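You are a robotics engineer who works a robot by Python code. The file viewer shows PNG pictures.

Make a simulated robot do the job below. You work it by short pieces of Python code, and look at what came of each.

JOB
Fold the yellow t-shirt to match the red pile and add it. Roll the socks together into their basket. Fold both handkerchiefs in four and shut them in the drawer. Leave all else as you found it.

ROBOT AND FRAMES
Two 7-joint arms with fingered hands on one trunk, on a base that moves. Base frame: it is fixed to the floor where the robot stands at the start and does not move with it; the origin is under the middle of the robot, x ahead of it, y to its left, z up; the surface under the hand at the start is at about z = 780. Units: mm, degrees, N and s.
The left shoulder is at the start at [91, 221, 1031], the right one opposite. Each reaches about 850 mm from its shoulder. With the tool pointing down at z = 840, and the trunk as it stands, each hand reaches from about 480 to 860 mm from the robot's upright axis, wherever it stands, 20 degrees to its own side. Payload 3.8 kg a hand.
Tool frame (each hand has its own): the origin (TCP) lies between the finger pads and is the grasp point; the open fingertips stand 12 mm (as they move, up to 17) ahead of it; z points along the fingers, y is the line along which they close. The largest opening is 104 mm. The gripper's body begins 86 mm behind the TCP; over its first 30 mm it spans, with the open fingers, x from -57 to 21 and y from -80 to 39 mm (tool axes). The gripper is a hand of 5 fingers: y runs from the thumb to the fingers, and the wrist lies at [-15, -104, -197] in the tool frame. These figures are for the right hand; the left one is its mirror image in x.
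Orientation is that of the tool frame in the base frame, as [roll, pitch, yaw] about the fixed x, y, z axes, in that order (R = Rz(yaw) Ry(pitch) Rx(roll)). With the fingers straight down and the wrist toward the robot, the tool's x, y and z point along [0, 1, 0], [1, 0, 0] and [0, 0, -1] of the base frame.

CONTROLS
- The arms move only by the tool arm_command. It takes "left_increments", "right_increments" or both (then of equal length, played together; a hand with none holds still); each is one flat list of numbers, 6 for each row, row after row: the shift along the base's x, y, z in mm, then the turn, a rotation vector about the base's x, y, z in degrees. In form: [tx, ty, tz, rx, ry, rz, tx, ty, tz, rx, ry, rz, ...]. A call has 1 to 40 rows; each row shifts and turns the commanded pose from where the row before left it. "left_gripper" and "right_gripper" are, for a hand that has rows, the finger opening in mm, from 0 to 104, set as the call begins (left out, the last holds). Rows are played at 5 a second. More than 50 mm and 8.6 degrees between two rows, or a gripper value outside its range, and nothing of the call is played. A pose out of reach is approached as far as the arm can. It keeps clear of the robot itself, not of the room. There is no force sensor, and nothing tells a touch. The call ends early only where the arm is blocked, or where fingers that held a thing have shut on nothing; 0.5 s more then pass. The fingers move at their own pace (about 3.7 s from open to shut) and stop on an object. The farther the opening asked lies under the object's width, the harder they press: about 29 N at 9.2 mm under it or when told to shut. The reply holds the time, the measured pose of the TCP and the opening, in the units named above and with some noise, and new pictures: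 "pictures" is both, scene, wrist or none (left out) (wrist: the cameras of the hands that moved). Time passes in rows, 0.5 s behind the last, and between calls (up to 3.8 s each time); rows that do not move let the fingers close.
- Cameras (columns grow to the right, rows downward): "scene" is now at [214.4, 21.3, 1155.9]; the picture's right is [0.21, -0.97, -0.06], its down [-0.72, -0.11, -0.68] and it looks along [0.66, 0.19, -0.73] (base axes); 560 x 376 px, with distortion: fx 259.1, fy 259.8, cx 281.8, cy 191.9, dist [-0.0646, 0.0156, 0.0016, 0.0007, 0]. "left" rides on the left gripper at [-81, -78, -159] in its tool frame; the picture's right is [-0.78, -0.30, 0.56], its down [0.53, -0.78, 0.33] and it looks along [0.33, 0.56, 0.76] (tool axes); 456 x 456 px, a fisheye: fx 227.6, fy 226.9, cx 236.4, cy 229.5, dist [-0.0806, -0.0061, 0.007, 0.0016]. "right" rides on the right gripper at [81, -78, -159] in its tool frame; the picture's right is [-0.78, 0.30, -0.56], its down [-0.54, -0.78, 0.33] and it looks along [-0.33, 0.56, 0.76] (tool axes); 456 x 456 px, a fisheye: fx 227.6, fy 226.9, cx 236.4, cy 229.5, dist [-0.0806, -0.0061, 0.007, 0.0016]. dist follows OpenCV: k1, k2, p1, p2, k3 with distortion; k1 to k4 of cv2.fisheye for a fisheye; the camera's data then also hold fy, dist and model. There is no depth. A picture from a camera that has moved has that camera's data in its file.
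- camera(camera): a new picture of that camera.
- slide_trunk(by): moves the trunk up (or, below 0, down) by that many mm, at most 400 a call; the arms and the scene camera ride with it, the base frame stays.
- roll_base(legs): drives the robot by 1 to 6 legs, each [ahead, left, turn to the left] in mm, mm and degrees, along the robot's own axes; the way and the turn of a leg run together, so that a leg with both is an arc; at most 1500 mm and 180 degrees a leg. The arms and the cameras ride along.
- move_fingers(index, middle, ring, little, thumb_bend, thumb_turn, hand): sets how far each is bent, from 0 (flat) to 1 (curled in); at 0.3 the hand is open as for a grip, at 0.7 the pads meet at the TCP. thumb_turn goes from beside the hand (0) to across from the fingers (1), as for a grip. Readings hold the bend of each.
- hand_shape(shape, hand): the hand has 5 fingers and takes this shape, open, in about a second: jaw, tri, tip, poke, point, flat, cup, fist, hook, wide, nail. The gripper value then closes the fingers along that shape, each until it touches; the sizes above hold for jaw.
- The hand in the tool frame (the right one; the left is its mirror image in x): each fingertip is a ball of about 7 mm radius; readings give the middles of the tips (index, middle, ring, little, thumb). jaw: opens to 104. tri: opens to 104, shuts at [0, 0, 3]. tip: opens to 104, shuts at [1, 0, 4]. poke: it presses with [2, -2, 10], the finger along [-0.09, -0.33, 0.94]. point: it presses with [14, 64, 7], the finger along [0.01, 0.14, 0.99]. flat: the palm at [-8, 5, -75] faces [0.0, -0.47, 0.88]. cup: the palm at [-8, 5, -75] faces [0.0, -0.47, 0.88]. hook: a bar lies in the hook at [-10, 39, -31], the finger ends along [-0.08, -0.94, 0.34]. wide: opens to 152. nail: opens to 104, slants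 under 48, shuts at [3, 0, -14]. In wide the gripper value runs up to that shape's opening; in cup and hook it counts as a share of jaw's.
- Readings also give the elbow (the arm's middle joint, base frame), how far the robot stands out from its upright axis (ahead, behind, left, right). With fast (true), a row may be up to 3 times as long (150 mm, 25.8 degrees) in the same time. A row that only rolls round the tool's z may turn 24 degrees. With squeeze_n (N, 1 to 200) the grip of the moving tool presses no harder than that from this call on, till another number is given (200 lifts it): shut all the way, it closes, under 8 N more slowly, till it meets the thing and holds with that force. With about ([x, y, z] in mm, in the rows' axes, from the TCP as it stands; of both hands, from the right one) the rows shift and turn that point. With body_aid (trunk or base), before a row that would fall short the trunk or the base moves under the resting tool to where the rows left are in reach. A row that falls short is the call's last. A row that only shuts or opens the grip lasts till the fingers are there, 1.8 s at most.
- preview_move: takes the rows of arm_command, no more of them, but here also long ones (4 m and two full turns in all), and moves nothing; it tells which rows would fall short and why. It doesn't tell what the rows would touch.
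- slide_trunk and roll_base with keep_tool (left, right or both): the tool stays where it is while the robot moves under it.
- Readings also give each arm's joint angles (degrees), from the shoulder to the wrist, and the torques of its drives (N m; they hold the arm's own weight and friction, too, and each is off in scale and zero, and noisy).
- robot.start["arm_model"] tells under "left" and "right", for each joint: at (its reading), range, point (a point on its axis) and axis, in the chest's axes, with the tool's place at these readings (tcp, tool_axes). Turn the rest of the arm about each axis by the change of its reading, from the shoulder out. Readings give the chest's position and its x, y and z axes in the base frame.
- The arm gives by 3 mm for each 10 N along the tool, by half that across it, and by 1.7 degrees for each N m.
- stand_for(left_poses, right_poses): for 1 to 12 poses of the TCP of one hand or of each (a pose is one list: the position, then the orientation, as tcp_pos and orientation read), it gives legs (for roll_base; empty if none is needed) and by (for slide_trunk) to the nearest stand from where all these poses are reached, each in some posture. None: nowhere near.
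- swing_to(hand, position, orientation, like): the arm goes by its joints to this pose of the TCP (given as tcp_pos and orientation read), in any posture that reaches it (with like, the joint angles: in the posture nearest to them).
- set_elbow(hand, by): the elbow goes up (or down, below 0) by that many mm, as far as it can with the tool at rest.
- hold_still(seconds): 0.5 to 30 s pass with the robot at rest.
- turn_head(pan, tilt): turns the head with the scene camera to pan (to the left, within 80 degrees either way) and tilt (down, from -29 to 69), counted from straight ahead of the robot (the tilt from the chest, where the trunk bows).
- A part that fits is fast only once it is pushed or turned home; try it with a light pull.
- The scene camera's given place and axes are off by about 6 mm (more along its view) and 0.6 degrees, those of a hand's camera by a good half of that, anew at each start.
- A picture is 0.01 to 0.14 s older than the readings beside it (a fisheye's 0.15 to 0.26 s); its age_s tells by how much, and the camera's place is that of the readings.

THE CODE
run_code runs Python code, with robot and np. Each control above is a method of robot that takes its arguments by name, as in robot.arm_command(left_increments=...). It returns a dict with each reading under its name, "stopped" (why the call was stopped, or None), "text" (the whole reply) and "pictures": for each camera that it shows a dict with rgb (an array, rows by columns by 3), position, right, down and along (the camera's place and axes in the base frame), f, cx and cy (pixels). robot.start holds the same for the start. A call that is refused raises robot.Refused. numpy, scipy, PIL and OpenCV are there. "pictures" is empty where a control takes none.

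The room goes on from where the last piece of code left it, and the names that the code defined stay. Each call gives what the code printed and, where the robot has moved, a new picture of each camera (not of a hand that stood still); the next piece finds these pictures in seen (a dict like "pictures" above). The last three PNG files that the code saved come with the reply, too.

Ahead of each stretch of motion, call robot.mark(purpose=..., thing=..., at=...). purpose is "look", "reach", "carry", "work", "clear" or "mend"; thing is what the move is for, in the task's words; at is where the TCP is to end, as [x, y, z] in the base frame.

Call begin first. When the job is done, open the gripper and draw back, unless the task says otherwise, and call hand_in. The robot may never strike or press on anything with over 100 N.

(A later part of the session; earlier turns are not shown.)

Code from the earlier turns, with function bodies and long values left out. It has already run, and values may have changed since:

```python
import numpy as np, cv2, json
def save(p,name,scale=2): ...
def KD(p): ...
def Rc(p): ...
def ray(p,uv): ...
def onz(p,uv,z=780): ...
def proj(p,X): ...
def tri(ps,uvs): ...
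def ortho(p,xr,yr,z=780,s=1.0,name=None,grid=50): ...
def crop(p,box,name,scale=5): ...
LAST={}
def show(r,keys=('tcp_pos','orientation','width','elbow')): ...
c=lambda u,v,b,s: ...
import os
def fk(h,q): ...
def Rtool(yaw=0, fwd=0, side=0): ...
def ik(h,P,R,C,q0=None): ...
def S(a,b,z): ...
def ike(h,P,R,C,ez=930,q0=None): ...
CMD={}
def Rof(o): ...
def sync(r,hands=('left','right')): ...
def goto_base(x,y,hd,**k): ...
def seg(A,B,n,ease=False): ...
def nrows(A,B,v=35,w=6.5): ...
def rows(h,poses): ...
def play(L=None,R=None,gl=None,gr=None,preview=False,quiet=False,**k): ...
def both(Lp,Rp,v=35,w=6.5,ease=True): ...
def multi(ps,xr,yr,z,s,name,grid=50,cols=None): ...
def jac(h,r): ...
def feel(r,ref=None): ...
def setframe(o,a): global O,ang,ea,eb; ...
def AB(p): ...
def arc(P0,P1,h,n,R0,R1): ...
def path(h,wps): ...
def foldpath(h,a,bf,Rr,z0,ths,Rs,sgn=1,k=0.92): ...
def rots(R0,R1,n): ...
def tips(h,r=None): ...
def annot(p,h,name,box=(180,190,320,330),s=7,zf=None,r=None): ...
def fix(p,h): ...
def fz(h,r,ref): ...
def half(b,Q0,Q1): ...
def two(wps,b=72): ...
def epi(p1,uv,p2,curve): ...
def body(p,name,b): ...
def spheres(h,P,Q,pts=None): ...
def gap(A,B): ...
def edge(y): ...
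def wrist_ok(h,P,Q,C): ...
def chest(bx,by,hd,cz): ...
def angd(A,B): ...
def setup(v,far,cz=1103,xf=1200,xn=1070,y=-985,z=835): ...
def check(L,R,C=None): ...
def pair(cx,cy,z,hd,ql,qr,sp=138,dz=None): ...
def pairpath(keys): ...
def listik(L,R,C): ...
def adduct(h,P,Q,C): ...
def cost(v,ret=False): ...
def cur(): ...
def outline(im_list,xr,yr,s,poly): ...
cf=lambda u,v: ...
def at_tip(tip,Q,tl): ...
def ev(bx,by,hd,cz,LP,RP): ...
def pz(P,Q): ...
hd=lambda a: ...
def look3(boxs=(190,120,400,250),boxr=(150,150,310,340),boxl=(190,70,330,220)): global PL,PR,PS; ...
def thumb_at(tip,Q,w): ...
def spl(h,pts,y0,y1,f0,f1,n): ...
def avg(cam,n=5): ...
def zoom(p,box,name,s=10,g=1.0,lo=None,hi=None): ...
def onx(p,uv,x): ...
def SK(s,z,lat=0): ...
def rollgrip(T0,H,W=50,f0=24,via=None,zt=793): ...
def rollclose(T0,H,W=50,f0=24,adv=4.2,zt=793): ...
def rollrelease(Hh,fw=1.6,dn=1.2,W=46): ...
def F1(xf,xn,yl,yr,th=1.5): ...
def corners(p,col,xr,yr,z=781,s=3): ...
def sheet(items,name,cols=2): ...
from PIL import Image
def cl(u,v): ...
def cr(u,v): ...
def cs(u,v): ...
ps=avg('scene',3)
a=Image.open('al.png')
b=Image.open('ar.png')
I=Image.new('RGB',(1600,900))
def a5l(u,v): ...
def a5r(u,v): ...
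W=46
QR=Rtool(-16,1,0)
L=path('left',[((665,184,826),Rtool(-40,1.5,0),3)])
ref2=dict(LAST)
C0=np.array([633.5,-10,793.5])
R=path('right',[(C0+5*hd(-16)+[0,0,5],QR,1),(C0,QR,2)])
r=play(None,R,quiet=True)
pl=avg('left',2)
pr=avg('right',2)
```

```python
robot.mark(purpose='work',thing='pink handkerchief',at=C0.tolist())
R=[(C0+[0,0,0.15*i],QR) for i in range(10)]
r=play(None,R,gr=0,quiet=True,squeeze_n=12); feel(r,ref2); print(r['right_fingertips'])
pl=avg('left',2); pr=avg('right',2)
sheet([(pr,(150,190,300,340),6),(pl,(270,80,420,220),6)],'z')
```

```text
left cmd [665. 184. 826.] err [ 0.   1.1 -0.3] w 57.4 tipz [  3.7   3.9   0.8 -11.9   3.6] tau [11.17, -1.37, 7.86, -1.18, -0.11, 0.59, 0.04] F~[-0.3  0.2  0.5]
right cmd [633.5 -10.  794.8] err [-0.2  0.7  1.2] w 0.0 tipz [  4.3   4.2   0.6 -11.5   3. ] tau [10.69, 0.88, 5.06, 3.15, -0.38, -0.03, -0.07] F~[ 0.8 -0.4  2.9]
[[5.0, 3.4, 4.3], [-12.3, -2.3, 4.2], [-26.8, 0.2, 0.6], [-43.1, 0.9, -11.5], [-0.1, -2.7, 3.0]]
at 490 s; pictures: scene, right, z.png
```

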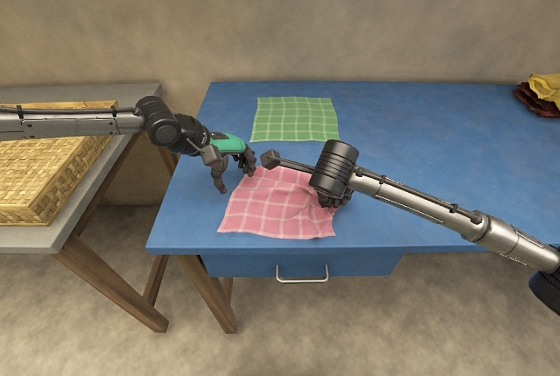

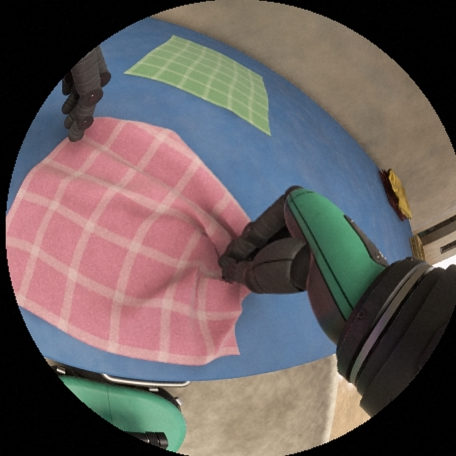

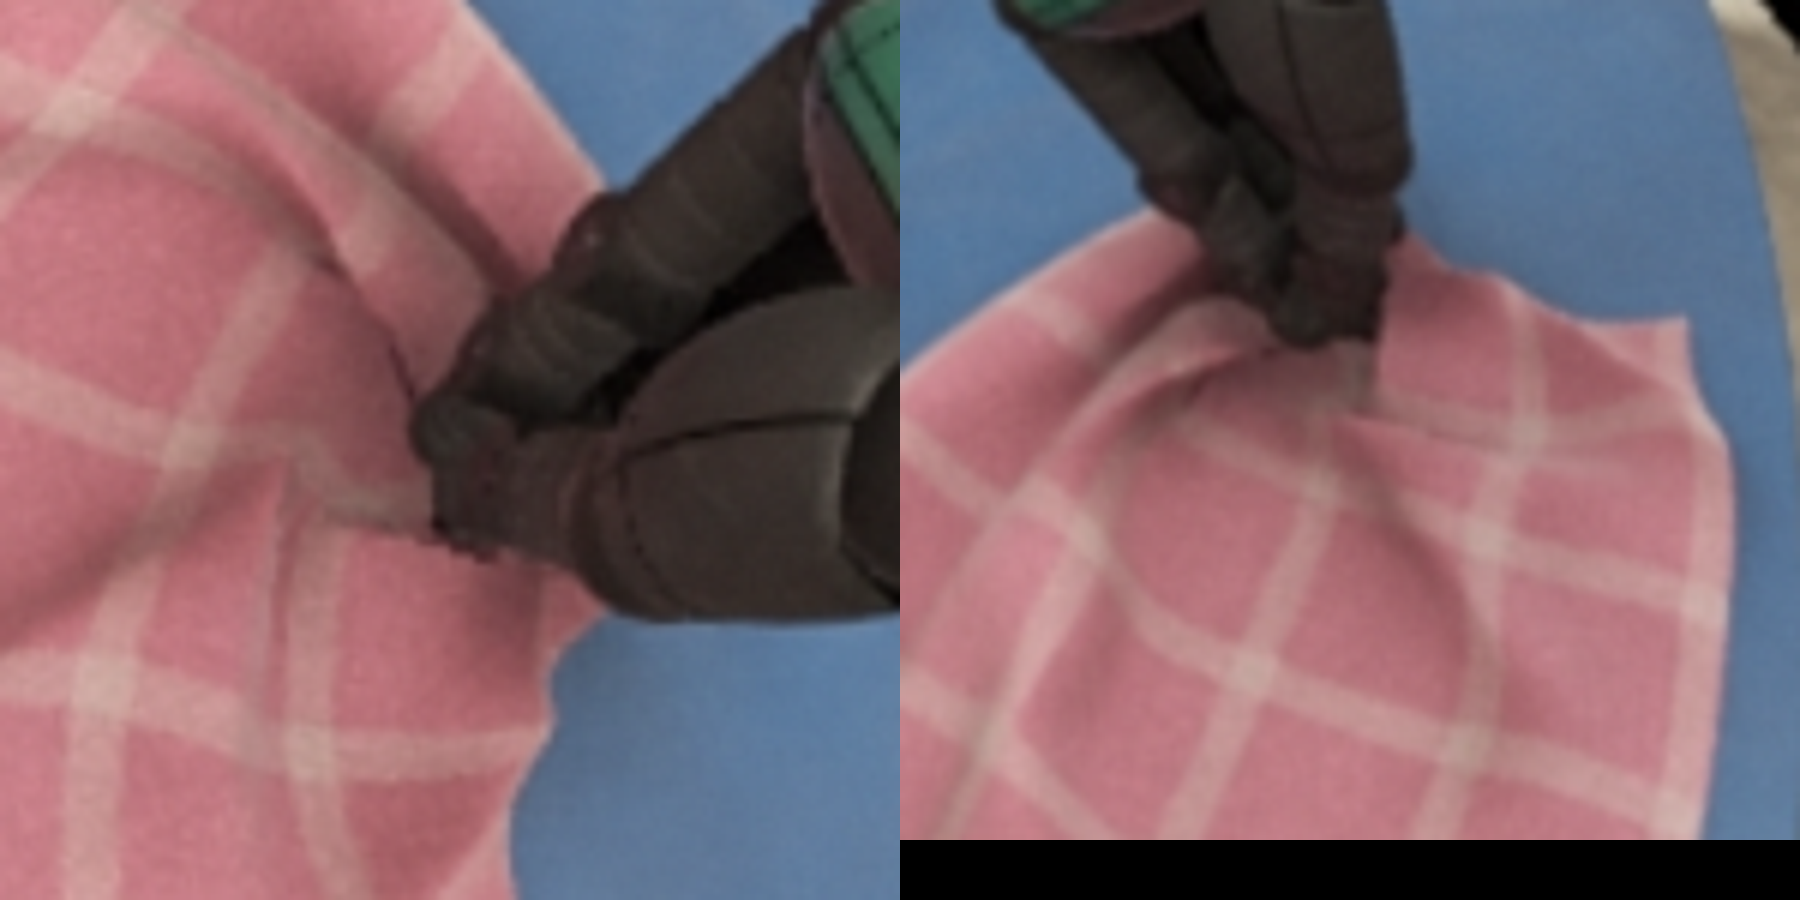

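```python
R=path('right',[(C0+[2,-4,14],Rtool(-12,1,0),1),(C0+[8,-14,42],Rtool(0,0,0),2)])
check(None,R)
r=play(None,R,quiet=True); print(r['right_fingertips'])
ps=avg('scene',2); pl=avg('left',2); pr=avg('right',2)
sheet([(pr,(60,130,300,400),4),(pl,(210,60,450,330),4)],'z')
```

```text
gaps [33, 42, 55] min elbow z [1135  963] ik err 0
[[5.7, 4.6, 3.6], [-10.7, 2.4, 3.1], [-27.1, 4.1, -0.1], [-43.4, 4.3, -12.1], [-0.1, -4.8, 4.2]]
at 492 s; pictures: scene, right, z.png
```

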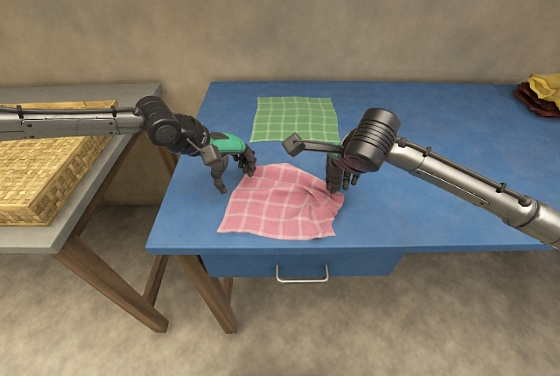

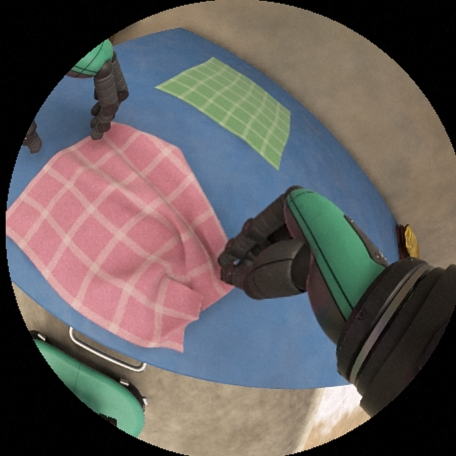

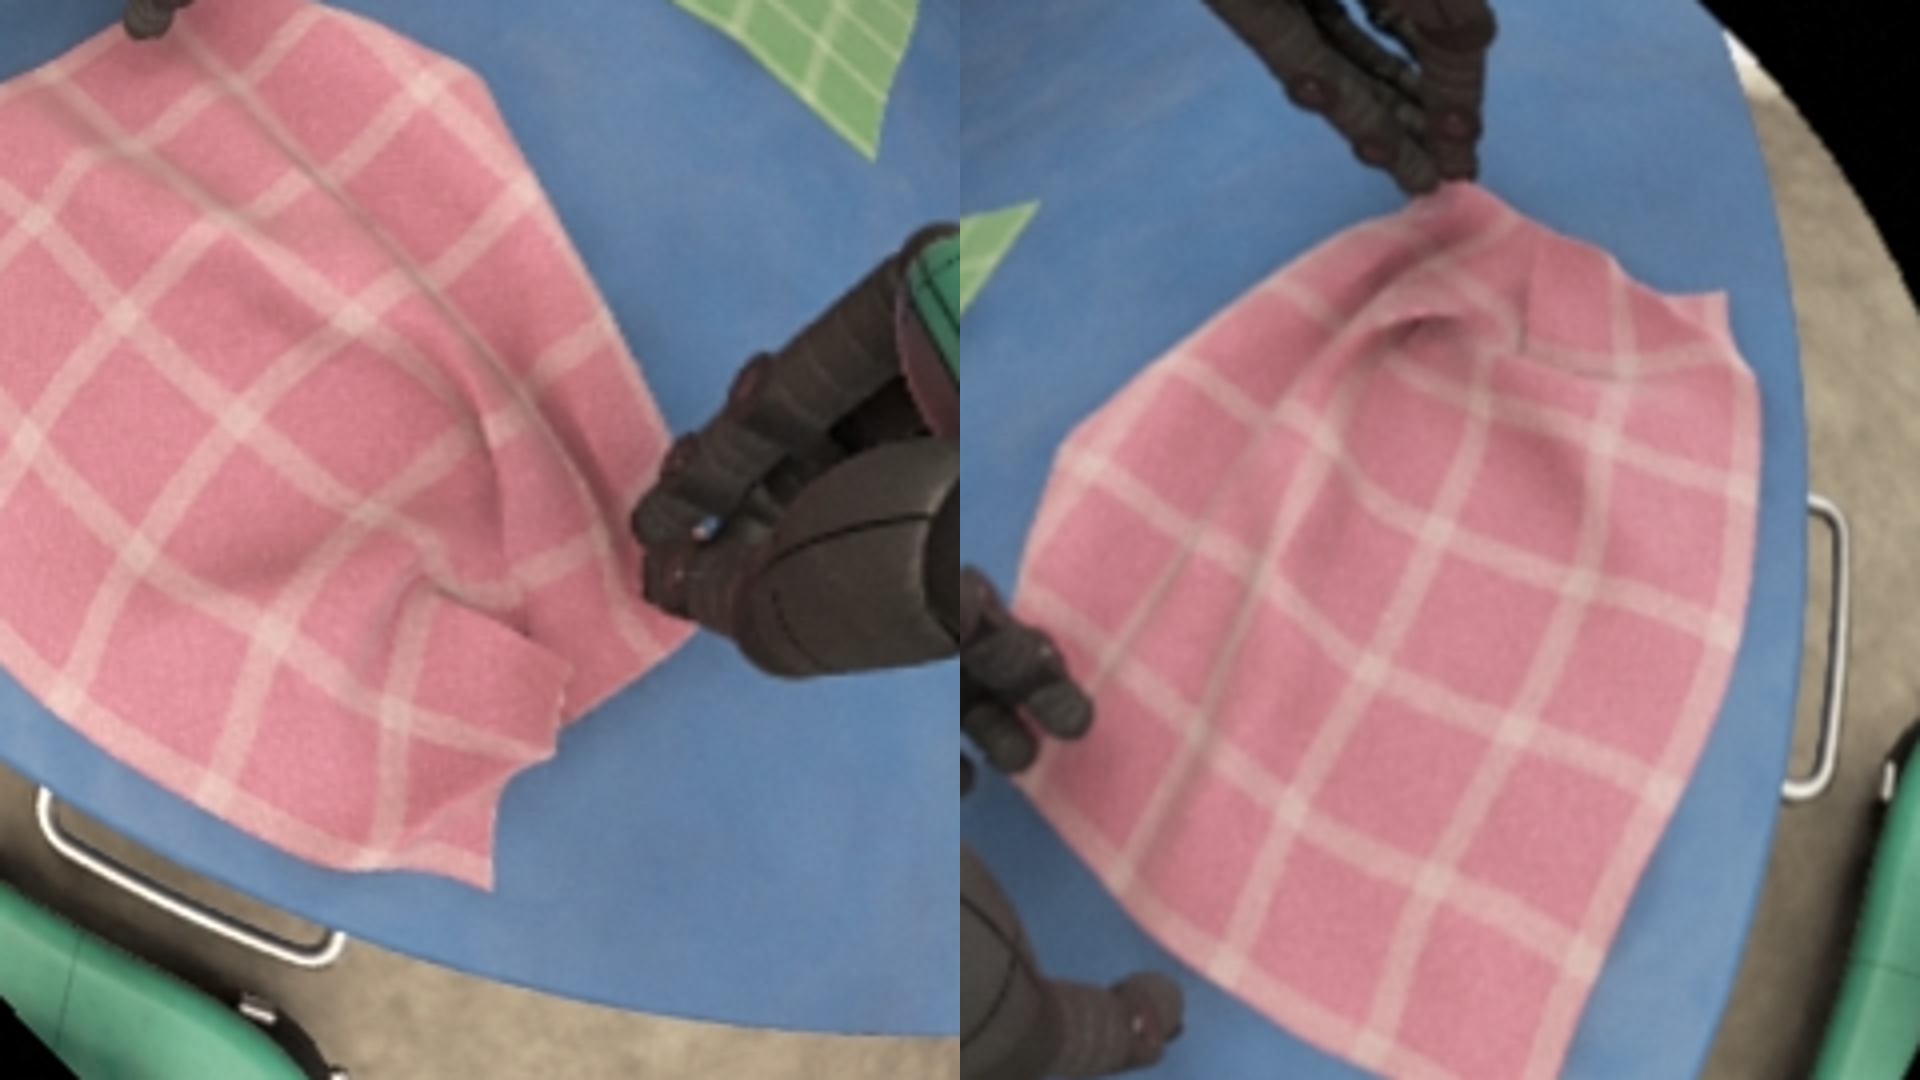

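```python
ps=avg('scene',4); pl=avg('left',3); pr=avg('right',3)
multi([ps,pl,pr],(490,780),(-80,240),781,2.0,'m',cols=3)
def tipm(h,P,Q,w):
    s=1 if h=='right' else -1
    return [(P+Q@np.array(t)).round() for t in ([6*s,w/2+7.5,4],[-11*s,w/2+7.5,4],[-27*s,w/2+8,0],[0,-w/2-7.5,3])]
for bx in (-20,-50):
    ev(bx,52,2.4,1104,[((505,180,795),Rtool(-8,35,0)),((600,190,1050),Rtool(-8,35,0)),((700,190,920),Rtool(-8,35,0)),((800,190,800),Rtool(-8,0,0))],[((510,0,795),Rtool(12,35,0)),((600,-15,1050),Rtool(10,35,0)),((700,-15,920),Rtool(10,35,0)),((800,-15,800),Rtool(10,0,0))])
```

```text
--- -20 52 2.4 1104
l (505, 180, 795) [  82.   55. -108.  125.  -20.  -62.  104.] e 0 w 274 ad -51 el [ 204.  507. 1024.]
l (600, 190, 1050) [111.  54. -91. 117.  32. -56.  73.] e 0 w 242 ad -49 el [ 220.  504. 1127.]
l (700, 190, 920) [ 95.  41. -94.  92.  14. -41.  81.] e 0 w 140 ad -36 el [ 268.  456. 1068.]
l (800, 190, 800) [ 92.  -2. -85.  11.  80. -41.   4.] e 41 w -55 ad 6 el [ 327.  251. 1049.]
r (510, 0, 795) [ 52.  49. -77. 123. -22. -62.  85.] e 0 w 268 ad -45 el [ 209. -363.  940.]
r (600, -15, 1050) [ 82.  45. -59. 119.  24. -72.  59.] e 0 w 247 ad -45 el [ 281. -345. 1035.]
r (700, -15, 920) [ 73.  37. -65.  94.   9. -50.  62.] e 0 w 148 ad -34 el [ 289. -309.  988.]
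r (800, -15, 800) [ 90.  -3. -69.  11.  62. -43.   8.] e 33 w -46 ad 7 el [ 342. -114. 1049.]
--- -50 52 2.4 1104
l (505, 180, 795) [  81.   53. -104.  119.  -18.  -58.  102.] e 0 w 250 ad -48 el [ 182.  500. 1020.]
l (600, 190, 1050) [109.  51. -90. 110.  33. -53.  70.] e 0 w 212 ad -45 el [ 204.  492. 1125.]
l (700, 190, 920) [ 94.  37. -92.  83.  16. -37.  77.] e 0 w 111 ad -31 el [ 251.  438. 1064.]
l (800, 190, 800) [ 92.  -1. -89.  11.  83. -38.   4.] e 67 w -84 ad 6 el [ 297.  251. 1048.]
r (510, 0, 795) [ 54.  47. -75. 118. -19. -59.  84.] e 0 w 245 ad -43 el [ 187. -355.  939.]
r (600, -15, 1050) [ 83.  42. -59. 112.  24. -68.  57.] e 0 w 218 ad -42 el [ 259. -335. 1036.]
r (700, -15, 920) [ 75.  33. -65.  85.  11. -46.  60.] e 0 w 119 ad -30 el [ 270. -291.  991.]
r (800, -15, 800) [ 89.  -3. -60.  11.  53. -41.   7.] e 59 w -75 ad 6 el [ 312. -116. 1049.]
at 492 s; pictures: m.png
```

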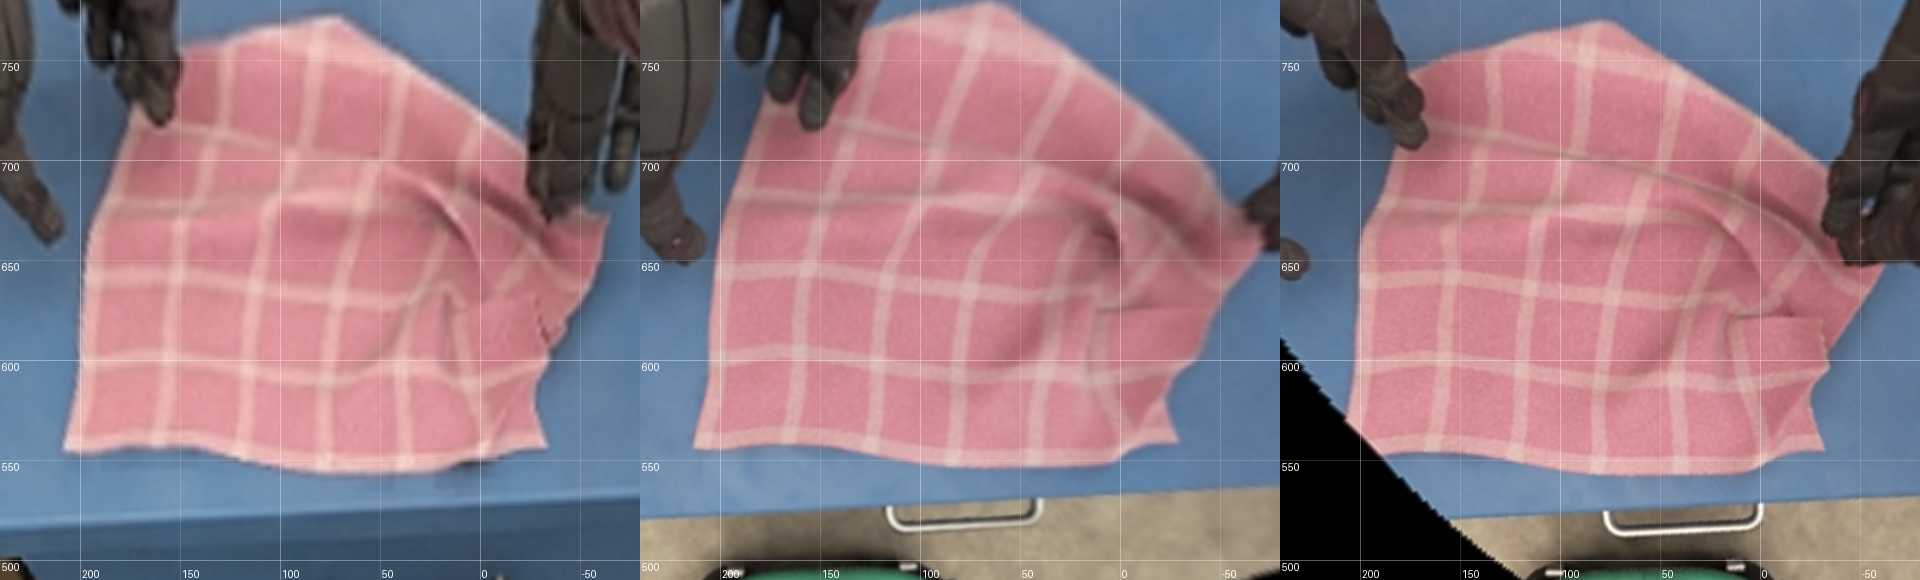

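```python
am=robot.start['arm_model']
print({h:[j['range'] for j in am[h]['joints']] if 'joints' in am[h] else am[h] for h in ('left','right')} if isinstance(am['left'],dict) else am['left'])
for bx,cz in ((0,1104),(0,1010),(-60,1010)):
    ev(bx,52,2.4,cz,[((505,180,790),Rtool(-8,40,0)),((560,190,1050),Rtool(-8,40,0)),((690,190,900),Rtool(-8,30,0)),((880,150,795),Rtool(-8,25,0))],[((510,0,790),Rtool(12,40,0)),((560,-15,1050),Rtool(10,40,0)),((690,-15,900),Rtool(10,30,0)),((890,-45,795),Rtool(10,25,0))])
```

```text
{'left': {'at': [46.54, 56.44, -7.16, 124.04, 54.2, -96.98, 32.07], 'range': [[-66.0, 170.0], [-23.0, 147.0], [-147.0, 147.0], [2.0, 144.0], [-164.0, 164.0], [-115.0, 115.0], [-172.0, 172.0]], 'point': [[39.6, 152.0, 0.2], [39.6, 221.0, 0.2], [74.8, 294.1, -33.1], [179.2, 462.4, -91.6], [243.9, 426.7, -11.4], [333.8, 309.9, 156.0], [378.1, 310.0, 123.3]], 'axis': [[0.0, -1.0, -0.0001], [0.6876, 0.0, 0.726], [-0.4013, -0.8334, 0.3801], [0.5147, -0.5484, -0.6591], [-0.4032, 0.5236, -0.7505], [-0.3127, -0.8496, -0.4247], [-0.8047, -0.0007, 0.5937]], 'slides': [False, False, False, False, False, False, False], 'tcp': [490.3, 294.9, -3.2], 'tool_axes': [[-0.003, 1.0, -0.003], [0.9584, 0.0037, 0.2853], [0.2853, -0.002, -0.9584]]}, 'right': {'at': [46.05, 18.87, -12.18, 114.04, 16.99, -101.3, 18.69], 'range': [[-66.0, 170.0], [-23.0, 147.0], [-147.0, 147.0], [2.0, 144.0], [-164.0, 164.0], [-115.0, 115.0], [-172.0, 172.0]], 'point': [[39.6, -152.1, 0.2], [39.6, -221.2, 0.2], [99.3, -249.5, -57.4], [260.1, -309.7, -172.1], [327.9, -283.0, -91.0], [414.1, -213.0, 102.4], [458.6, -212.8, 70.1]], 'axis': [[0.0, -1.0, -0.0001], [-0.6938, 0.0, -0.7202], [0.6815, -0.3233, -0.6566], [-0.0812, -0.925, 0.3712], [0.3866, 0.314, 0.8671], [0.1908, -0.9471, 0.258], [0.8091, 0.0029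, -0.5876]], 'slides': [False, False, False, False, False, False, False], 'tcp': [571.6, -197.4, -55.6], 'tool_axes': [[-0.0026, 1.0, 0.0014], [0.9563, 0.0021, 0.2925], [0.2925, 0.0021, -0.9563]]}}
--- 0 52 2.4 1104
l (505, 180, 790) [  82.   55. -114.  126.  -31.  -67.  110.] e 0 w 282 ad -52 el [ 222.  507. 1021.]
l (560, 190, 1050) [113.  62. -94. 133.  23. -61.  82.] e 0 w 311 ad -56 el [ 207.  527. 1125.]
l (690, 190, 900) [  99.   44. -100.   97.   19.  -43.   81.] e 0 w 160 ad -38 el [ 282.  465. 1082.]
l (880, 150, 795) [  87.   -4. -101.   11.   71.  -11.   28.] e 49 w -59 ad 9 el [ 339.  238. 1020.]
r (510, 0, 790) [ 51.  51. -82. 125. -33. -65.  93.] e 0 w 275 ad -45 el [ 221. -368.  939.]
r (560, -15, 1050) [ 80.  51. -61. 133.  17. -76.  68.] e 0 w 314 ad -50 el [ 279. -369. 1035.]
r (690, -15, 900) [ 74.  39. -69.  99.  14. -54.  63.] e 0 w 167 ad -36 el [ 304. -321.  994.]
r (890, -45, 795) [ 85.   1. -73.  11.  60. -13.  11.] e 42 w -51 ad 3 el [ 358. -132. 1020.]
--- 0 52 2.4 1010
l (505, 180, 790) [ 110.   59. -122.  141.  -17.  -73.  107.] e 15 w 366 ad -60 el [255. 521. 987.]
l (560, 190, 1050) [141.  62. -95. 133.  45. -64.  76.] e 0 w 314 ad -57 el [ 219.  528. 1081.]
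l (690, 190, 900) [ 123.   48. -104.  107.   34.  -49.   76.] e 0 w 199 ad -43 el [ 295.  484. 1045.]
l (880, 150, 795) [101.  -4. -82.  12.  67. -23.  14.] e 1 w -8 ad 9 el [381. 238. 965.]
r (510, 0, 790) [ 44.  50. -59. 141. -23. -70.  71.] e 6 w 357 ad -51 el [ 223. -366.  816.]
r (560, -15, 1050) [ 83.  35. -36. 134.  24. -95.  48.] e 0 w 315 ad -50 el [ 351. -309.  912.]
r (690, -15, 900) [ 73.  34. -44. 109.  19. -71.  44.] e 0 w 206 ad -41 el [ 336. -300.  867.]
r (890, -45, 795) [ 91.   6. -44.  29.  33. -32.  12.] e 0 w 0 ad -5 el [ 396. -164.  931.]
--- -60 52 2.4 1010
l (505, 180, 790) [  95.   60. -101.  133.  -12.  -64.   97.] e 0 w 314 ad -55 el [187. 522. 951.]
l (560, 190, 1050) [123.  56. -80. 122.  41. -63.  67.] e 0 w 260 ad -51 el [ 202.  511. 1047.]
l (690, 190, 900) [110.  41. -88.  92.  36. -47.  62.] e 0 w 140 ad -35 el [ 265.  456. 1004.]
l (880, 150, 795) [102.  -4. -92.  11.  75. -19.  17.] e 56 w -67 ad 9 el [321. 239. 963.]
r (510, 0, 790) [ 62.  51. -68. 132. -15. -66.  78.] e 0 w 308 ad -48 el [ 206. -369.  856.]
r (560, -15, 1050) [ 93.  42. -48. 122.  29. -82.  54.] e 0 w 264 ad -46 el [ 287. -333.  956.]
r (690, -15, 900) [ 86.  34. -57.  94.  25. -61.  48.] e 0 w 148 ad -34 el [ 299. -296.  914.]
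r (890, -45, 795) [ 99.   1. -64.  11.  58. -21.   5.] e 48 w -59 ad 3 el [ 340. -132.  964.]
at 492 s; pictures: none, as the robot has not moved
```

```python
def fing_at(tip,Q,w): return np.array(tip,float)-Q@np.array([0,w/2+7.5,4.])
robot.mark(purpose='mend',thing='pink handkerchief',at=[550,182,795])
r=goto_base(10,48.5,2.4)
W=76; QL=Rtool(-6,30,0); QR=Rtool(10,30,0)
FL=np.array([587,180,812.]); FR=np.array([583,-6,814.])
PL=fing_at(FL,QL,W); PR=fing_at(FR,QR,W); print(PL,PR)
L=path('left',[(PL+[-4,0,42],Rtool(-14,24,0),5),(PL,QL,3)]); R=path('right',[(PR+[-6,0,38],Rtool(9,24,0),5),(PR,QR,3)])
print(check(L,R))
for h,T in(('left',L),('right',R)): print([ (p+Q@[0,-(min(W,{'left':58,'right':0}[h]+5.6*(i+1))/2+7.5),3]).round()[[0,2]].tolist() for i,(p,Q) in enumerate(T)])
play(L,R,preview=True)
```

```text
t 493.2 stopped: None
  left [585.9, 181.8, 824.6] [178.5, -0.1, 50.1] 57.4 [282.1, 470.0, 1135.1]
  right [561.8, -27.5, 834.9] [-180.0, 0.0, 90.0] 0.0 [302.0, -327.9, 978.0]
  base [8.5, 49.8, 2.4] chest [38.6, 51.3, 1103.8] [-179.0, 277.0]
[545.82266043 184.32791279 792.71410162] [542.22486629 -13.18975622 794.71410162]
gaps [52, 47, 41, 35, 29, 24, 19, 15] min elbow z [1027  946] ik err 0
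15
[[545.0, 820.0], [533.0, 818.0], [521.0, 816.0], [511.0, 815.0], [503.0, 813.0], [504.0, 798.0], [506.0, 783.0], [508.0, 767.0]]
[[547.0, 831.0], [539.0, 829.0], [532.0, 827.0], [525.0, 824.0], [518.0, 821.0], [518.0, 807.0], [518.0, 792.0], [518.0, 777.0]]
every row is in reach
left fingertips at the last pose, as now bent (base frame): [[577.0, 175.0, 808.0], [579.0, 192.0, 808.0], [580.0, 209.0, 812.0], [577.0, 223.0, 824.0], [514.0, 187.0, 773.0]]
right fingertips at the last pose, as now bent (base frame): [[546.0, -5.0, 795.0], [547.0, -23.0, 794.0], [550.0, -39.0, 798.0], [547.0, -56.0, 808.0], [539.0, -13.0, 791.0]]
at 493 s; pictures: scene, right, left
```

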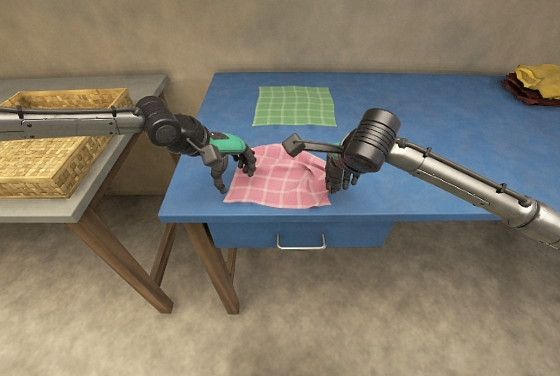

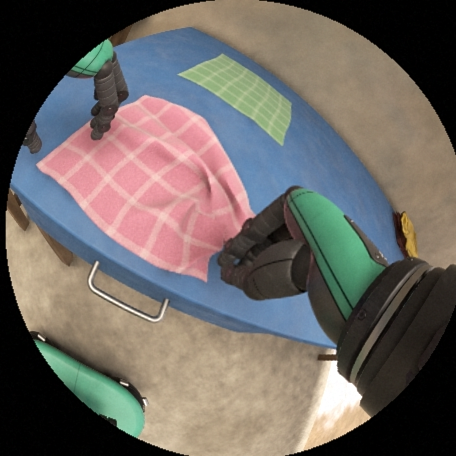

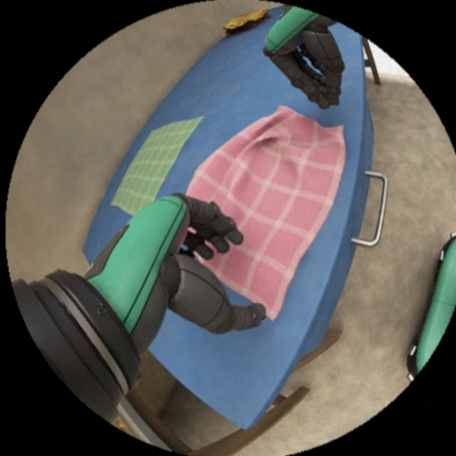

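```python
ps=avg('scene',3); pl=avg('left',3); pr=avg('right',3)
multi([ps,pl,pr],(500,620),(-70,230),781,4.0,'m',cols=1,grid=20)
```

```text
at 493 s; pictures: m.png
```

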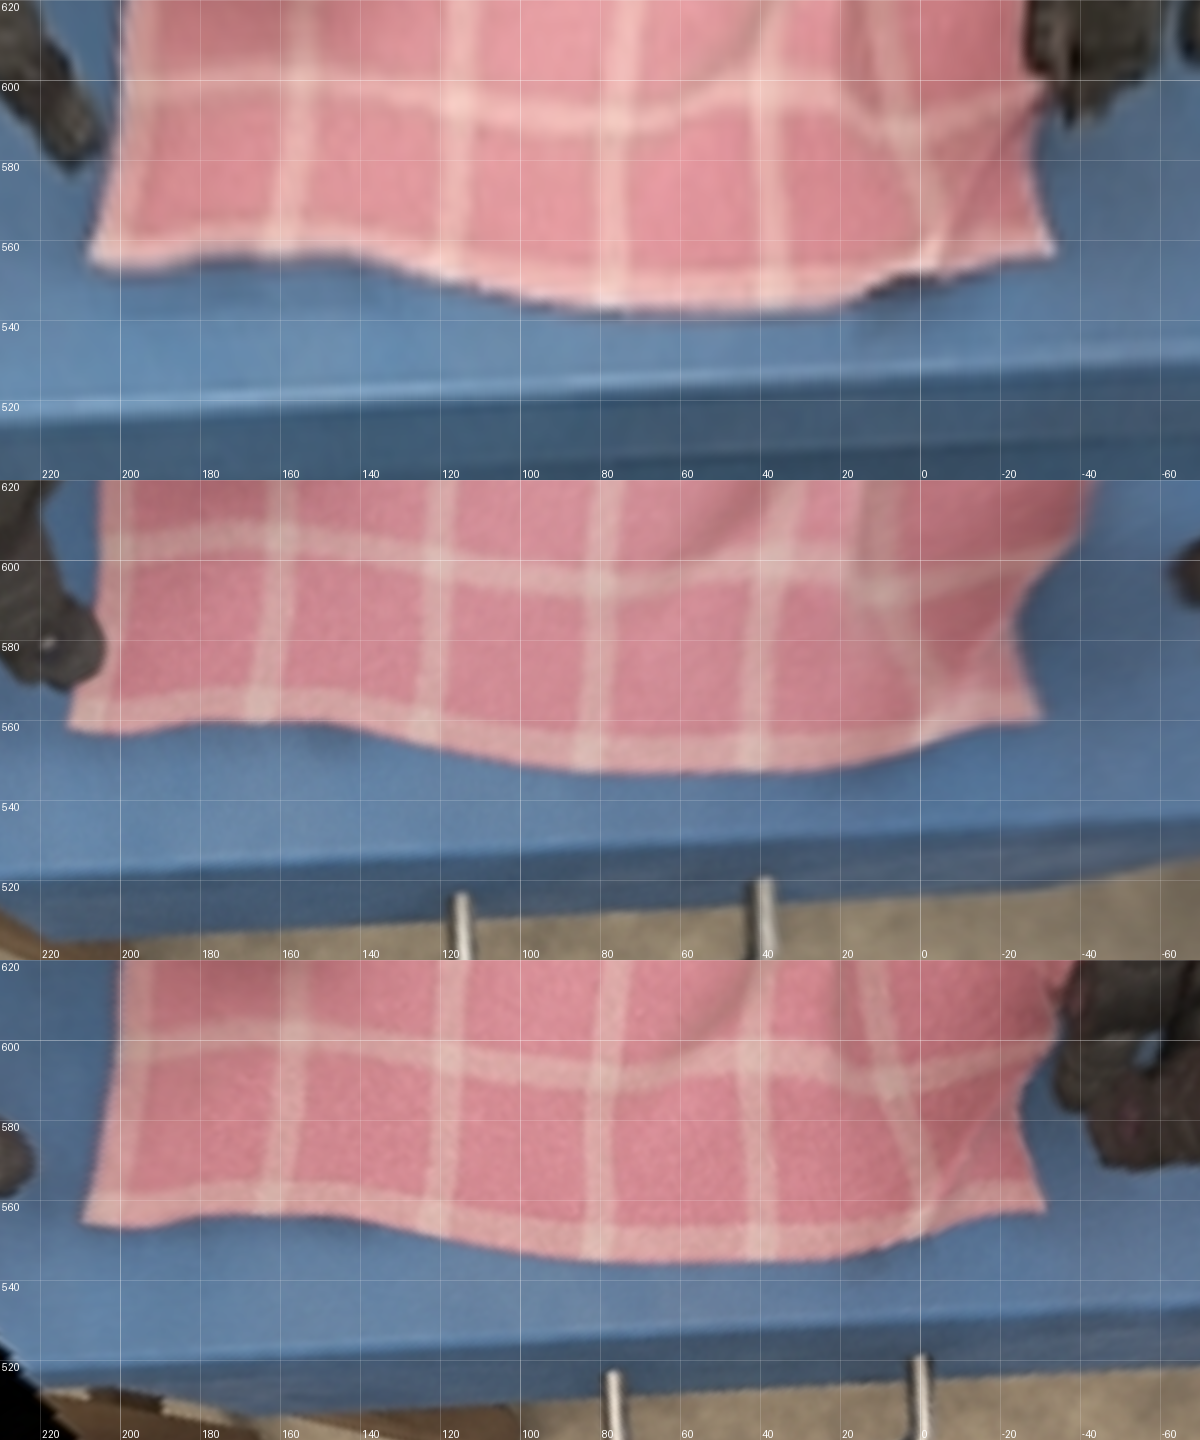

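```python
W=78
FL=np.array([589,183,789.5]); FR=np.array([584,-4,790.5])
PL=fing_at(FL,QL,W); PR=fing_at(FR,QR,W)
L=path('left',[(PL+[-4,0,62],Rtool(-14,24,0),6),(PL+[-2,0,24],QL,4),(PL+[0,0,9],QL,2),(PL,QL,2)])
R=path('right',[(PR+[-10,0,62],Rtool(9,24,0),6),(PR+[-5,0,26],QR,4),(PR+[-1,0,10],QR,2),(PR,QR,2)])
for h,T in(('left',L),('right',R)): print([ (p+Q@[0,-(min(W,{'left':58,'right':0}[h]+5.6*(i+1))/2+7.5),3]).round()[[0,2]].tolist() for i,(p,Q) in enumerate(T)])
if check(L,R)>5:
    r=play(L[:-2],R[:-2],gl=W,gr=W,quiet=True); ref2=dict(LAST); print(tips('left').round(1),tips('right').round(1))
    r=play(L[-2:],R[-2:],quiet=True); feel(r,ref2); print(tips('left').round(1),tips('right').round(1))
```

```text
[[547.0, 819.0], [537.0, 817.0], [526.0, 815.0], [517.0, 813.0], [510.0, 812.0], [503.0, 810.0], [504.0, 799.0], [505.0, 789.0], [505.0, 778.0], [506.0, 768.0], [507.0, 760.0], [508.0, 753.0], [508.0, 748.0], [508.0, 744.0]]
[[547.0, 831.0], [539.0, 829.0], [532.0, 828.0], [525.0, 825.0], [518.0, 823.0], [512.0, 820.0], [511.0, 809.0], [510.0, 798.0], [509.0, 787.0], [509.0, 776.0], [508.0, 767.0], [508.0, 758.0], [506.0, 751.0], [504.0, 745.0]]
gaps [53, 49, 45, 40, 35, 31, 27, 23, 20, 16, 16, 16, 16, 16] min elbow z [1018  938] ik err 0
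[[587.5 176.  799.1]
 [589.1 193.4 800. ]
 [588.9 210.3 803.6]
 [583.4 225.3 813.4]
 [506.6 191.6 753.8]] [[580.3   2.4 800.8]
 [582.4 -14.9 800.2]
 [585.8 -30.8 805.2]
 [578.5 -46.8 813.8]
 [500.7 -18.1 754.8]]
left cmd [547.  187.4 769.7] err [-1.5 -0.6  1.6] w 78.3 tipz [  3.8   3.8  -0.3 -12.4   3.2] tau [7.46, 0.75, 5.87, 1.58, -0.5, -0.13, 0.08] F~[ 3.1 -1.2 -0.3]
right cmd [542.4 -11.3 770.7] err [-0.8  0.1  0.8] w 77.1 tipz [  4.    4.    0.  -12.5   2.7] tau [7.88, 3.15, 5.11, 4.85, -1.05, 0.11, 0.0] F~[ 2.1  1.1 -0.8]
[[587.9 175.6 791.9]
 [588.6 193.3 791.2]
 [588.4 210.2 794.8]
 [582.8 225.2 804.7]
 [506.2 191.5 744.8]] [[581.8   2.4 791.2]
 [583.9 -14.9 790.6]
 [587.3 -30.8 795.6]
 [580.  -46.8 804.2]
 [502.2 -18.1 745.2]]
at 497 s; pictures: scene, right, left
```

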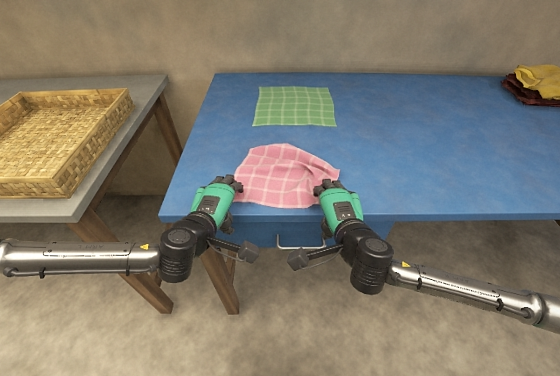

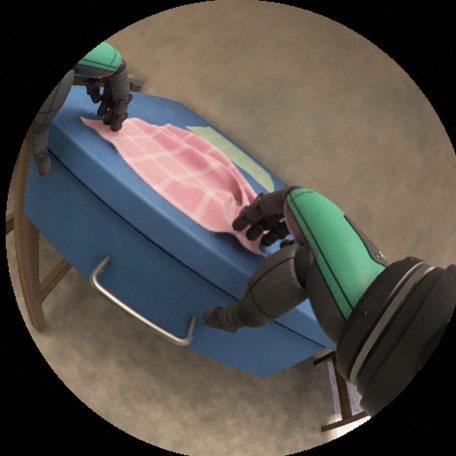

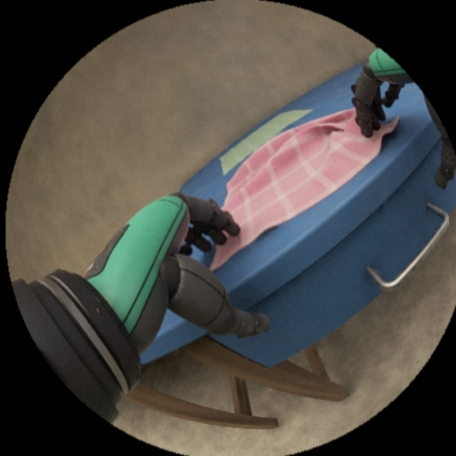

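```python
robot.mark(purpose='work',thing='pink handkerchief',at=[505,188,780])
FL=np.array([589,183,787.5]); FR=np.array([584,-4,787.5]); GL=np.array([527,186,787.5]); GR=np.array([535,-7,787.5])
r=play([(fing_at(FL,QL,78),QL)],[(fing_at(FR,QR,78),QR)],quiet=True); feel(r,ref2)
L=[];R=[]; n=6
for i in range(1,n+1):
    w=max(46,78-5.6*i); s=i/n
    L.append((fing_at(FL+(GL-FL)*s,QL,w),QL)); R.append((fing_at(FR+(GR-FR)*s,QR,w),QR))
if check(L,R)>5:
    r=play(L,R,gl=46,gr=46,quiet=True); feel(r,ref2); print(tips('left').round(1),tips('right').round(1))
    pl=avg('left',2); pr=avg('right',2)
    sheet([(pl,(170,170,330,330),5),(pr,(140,170,300,330),5),(pr,(50,70,210,190),5),(pl,(296,70,456,190),5)],'z')
```

```text
left cmd [547.  187.4 767.7] err [-1.7 -0.6  3.1] w 78.3 tipz [  3.8   4.2  -0.3 -12.4   3.2] tau [7.07, 0.28, 4.93, 1.95, -0.25, -0.06, 0.03] F~[ 4.4 -1.1  0.3]
right cmd [542.4 -11.3 767.7] err [-1.   0.2  2.4] w 77.7 tipz [  4.    3.6   0.  -12.5   2.7] tau [6.68, 3.04, 4.32, 3.77, -0.63, 0.14, 0.01] F~[0.2 0.1 2.8]
gaps [16, 16, 16, 17, 17, 18] min elbow z [1025  935] ik err 0
left cmd [498.7 189.  775.7] err [-0.8 -0.9  2.4] w 42.6 tipz [  4.1   2.7   0.3 -12.    1.3] tau [6.03, 1.06, 4.23, 2.1, -0.15, -0.11, -0.15] F~[ 6.7 -2.4  0.2]
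right cmd [507.  -11.9 775.7] err [-1.5  0.4  1.8] w 47.3 tipz [  3.4   3.5   0.7 -12.4   3.8] tau [6.31, 3.64, 3.99, 4.62, -0.47, 0.09, -0.12] F~[3.8 1.6 1.3]
[[524.4 178.9 789.3]
 [528.4 196.3 792.1]
 [527.4 212.3 793.3]
 [523.9 228.  804.5]
 [484.  188.6 768.5]] [[ 5.320e+02 -3.000e-01  7.900e+02]
 [ 5.384e+02 -1.640e+01  7.919e+02]
 [ 5.356e+02 -3.340e+01  7.918e+02]
 [ 5.334e+02 -4.910e+01  8.040e+02]
 [ 4.844e+02 -1.510e+01  7.606e+02]]
at 500 s; pictures: scene, right, left, z.png
```

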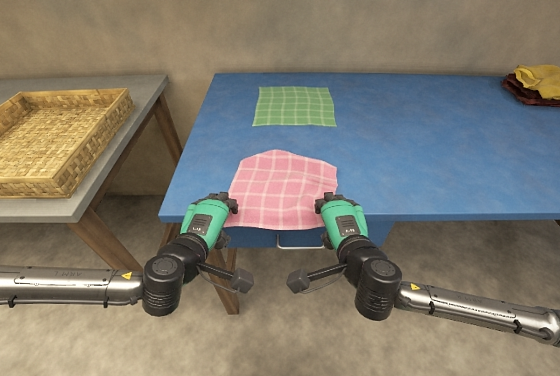

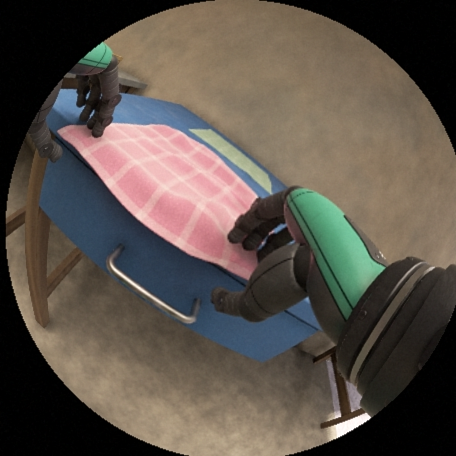

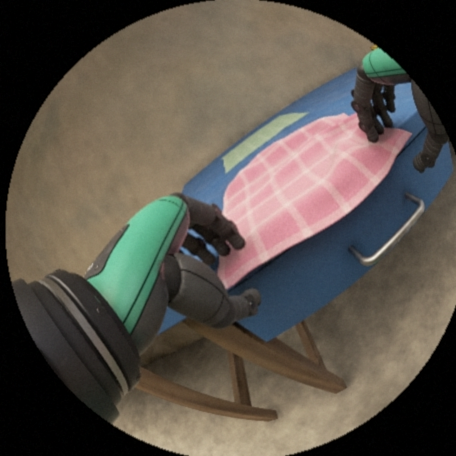

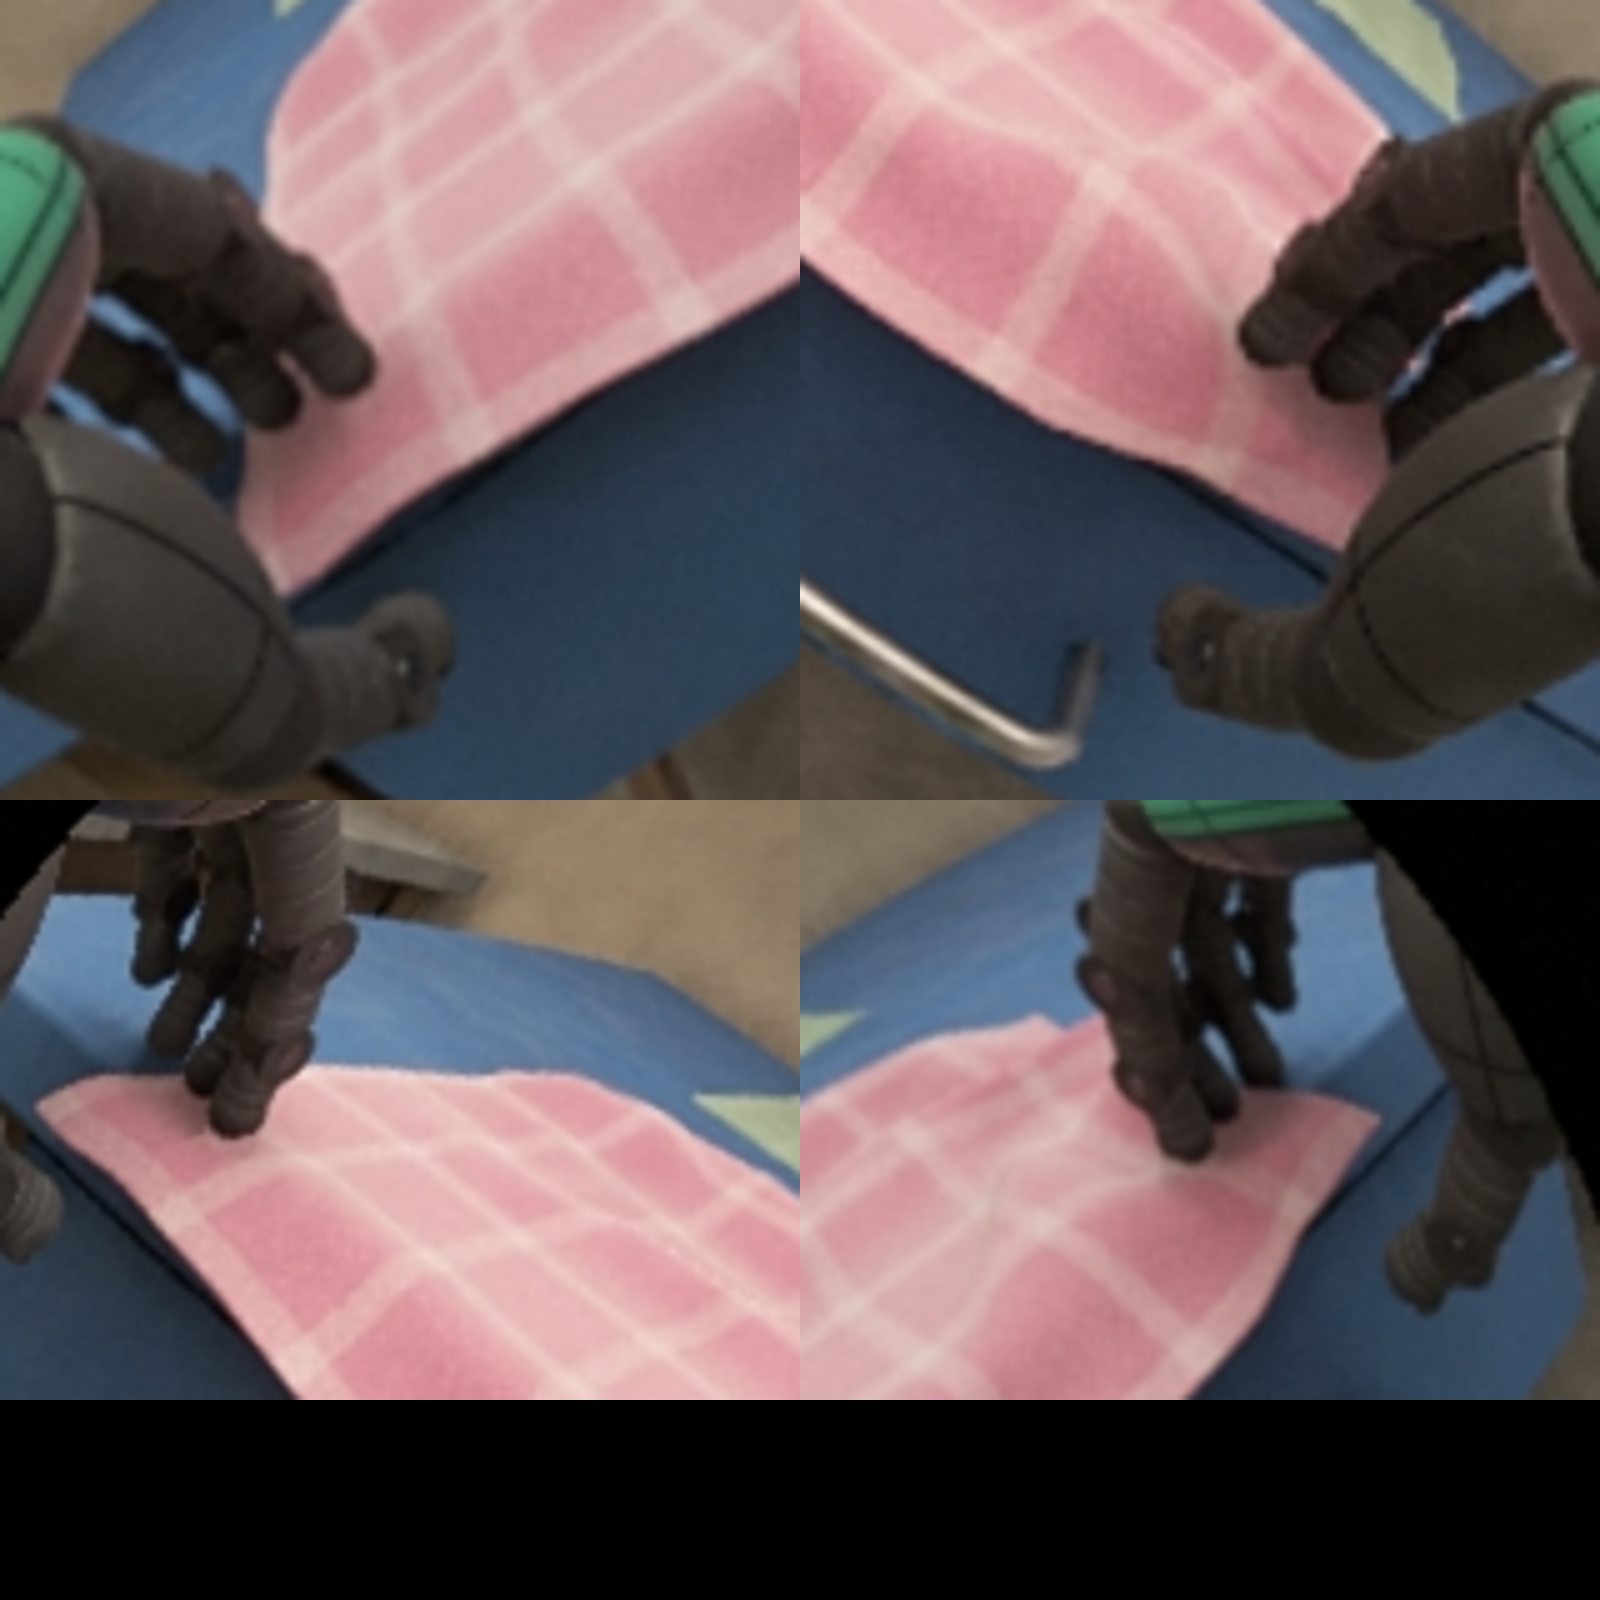

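```python
print('NL',tri([pl,pr],[(170+285/5-.5,170+597/5-.5),(50+37/5-.5,70+307/5-.5)]))
print('a0',tri([pl,pr],[(170+470/5-.5,170+460/5-.5),(50+166/5-.5,70+417/5-.5)]))
print('e0',tri([pr,pl],[(140+413/5-.5,170+488/5-.5),(296+510/5-.5,70+420/5-.5)]))
print('d0',tri([pr,pl],[(140+200/5-.5,170+392/5-.5),(296+420/5-.5,70+560/5-.5)]))
```

```text
NL (array([484.87609056, 201.54497946, 780.20708983]), [0.1, 0.1])
a0 (array([505.82424857, 168.10909186, 769.17108821]), [0.4, 0.4])
e0 (array([513.40317771,  -7.54913685, 766.22486781]), [0.1, 0.1])
d0 (array([508.64061628,  33.51744841, 758.63142794]), [0.1, 0.1])
at 500 s; pictures: none, as the robot has not moved
```

```python
f=48; QL2=Rtool(-6,f,0); QR2=Rtool(10,f,0)
TL=np.array([508.5,187,751.]); TR=np.array([516,-11,750.])
L=path('left',[(thumb_at([486,188,757],Rtool(-6,39,0),44),Rtool(-6,39,0),2),(thumb_at(TL+[-11,0,-1],QL2,44),QL2,2),(thumb_at(TL,QL2,44),QL2,1)])
R=path('right',[(thumb_at([492,-14,755],Rtool(10,39,0),47),Rtool(10,39,0),2),(thumb_at(TR+[-11,-1,-1],QR2,47),QR2,2),(thumb_at(TR,QR2,47),QR2,1)])
for T,w in((L,44),(R,47)): print([((p+Q@[0,w/2+7.5,4]).round()[[0,2]].tolist(),(p+Q@[0,-w/2-7.5,3]).round()[[0,2]].tolist()) for p,Q in T])
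g=check(L,R); q=play(L,R,preview=True)
if g>5 and 'every row' in q['text']:
    r=play(L,R,quiet=True); feel(r,ref2); print(tips('left').round(1),tips('right').round(1))
    pl=avg('left',2); pr=avg('right',2)
    sheet([(pl,(170,190,330,350),5),(pr,(140,190,300,350),5),(pr,(30,70,190,190),5),(pl,(296,70,456,190),5)],'z')
```

```text
[([529.0, 790.0], [480.0, 758.0]), ([532.0, 793.0], [486.0, 757.0]), ([535.0, 793.0], [492.0, 753.0]), ([538.0, 793.0], [497.0, 750.0]), ([549.0, 794.0], [508.0, 751.0])]
[([538.0, 791.0], [487.0, 756.0]), ([540.0, 793.0], [492.0, 755.0]), ([543.0, 794.0], [498.0, 752.0]), ([547.0, 794.0], [505.0, 749.0]), ([558.0, 795.0], [516.0, 750.0])]
gaps [17, 16, 17, 17, 16] min elbow z [996 918] ik err 0
every row is in reach
left fingertips at the last pose, as now bent (base frame): [[547.0, 176.0, 796.0], [551.0, 193.0, 798.0], [548.0, 210.0, 799.0], [542.0, 226.0, 808.0], [507.0, 186.0, 752.0]]
right fingertips at the last pose, as now bent (base frame): [[555.0, 2.0, 796.0], [560.0, -14.0, 798.0], [557.0, -32.0, 797.0], [553.0, -47.0, 807.0], [516.0, -11.0, 752.0]]
left cmd [525.9 185.2 774.9] err [-0.9 -0.6  0.9] w 46.7 tipz [  4.1   3.5   0.3 -12.    3. ] tau [8.03, 1.23, 5.74, 2.69, -0.64, -0.38, -0.06] F~[ 6.5 -2.6 -2.5]
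right cmd [534.2  -7.8 775. ] err [-0.8  0.4  0.8] w 46.1 tipz [  4.7   3.7  -0.1 -11.9   3. ] tau [7.44, 3.25, 4.78, 5.67, -1.09, -0.23, -0.09] F~[ 5.9  3.2 -2.3]
[[546.9 176.  794.8]
 [548.8 192.9 795.9]
 [548.4 209.5 798.5]
 [541.7 225.5 807.6]
 [506.4 186.9 750.5]] [[555.5   2.5 794.8]
 [557.9 -14.2 795.6]
 [558.1 -31.1 798.2]
 [553.8 -46.3 808.1]
 [515.4 -10.5 751.2]]
at 501 s; pictures: scene, right, left, z.png
```

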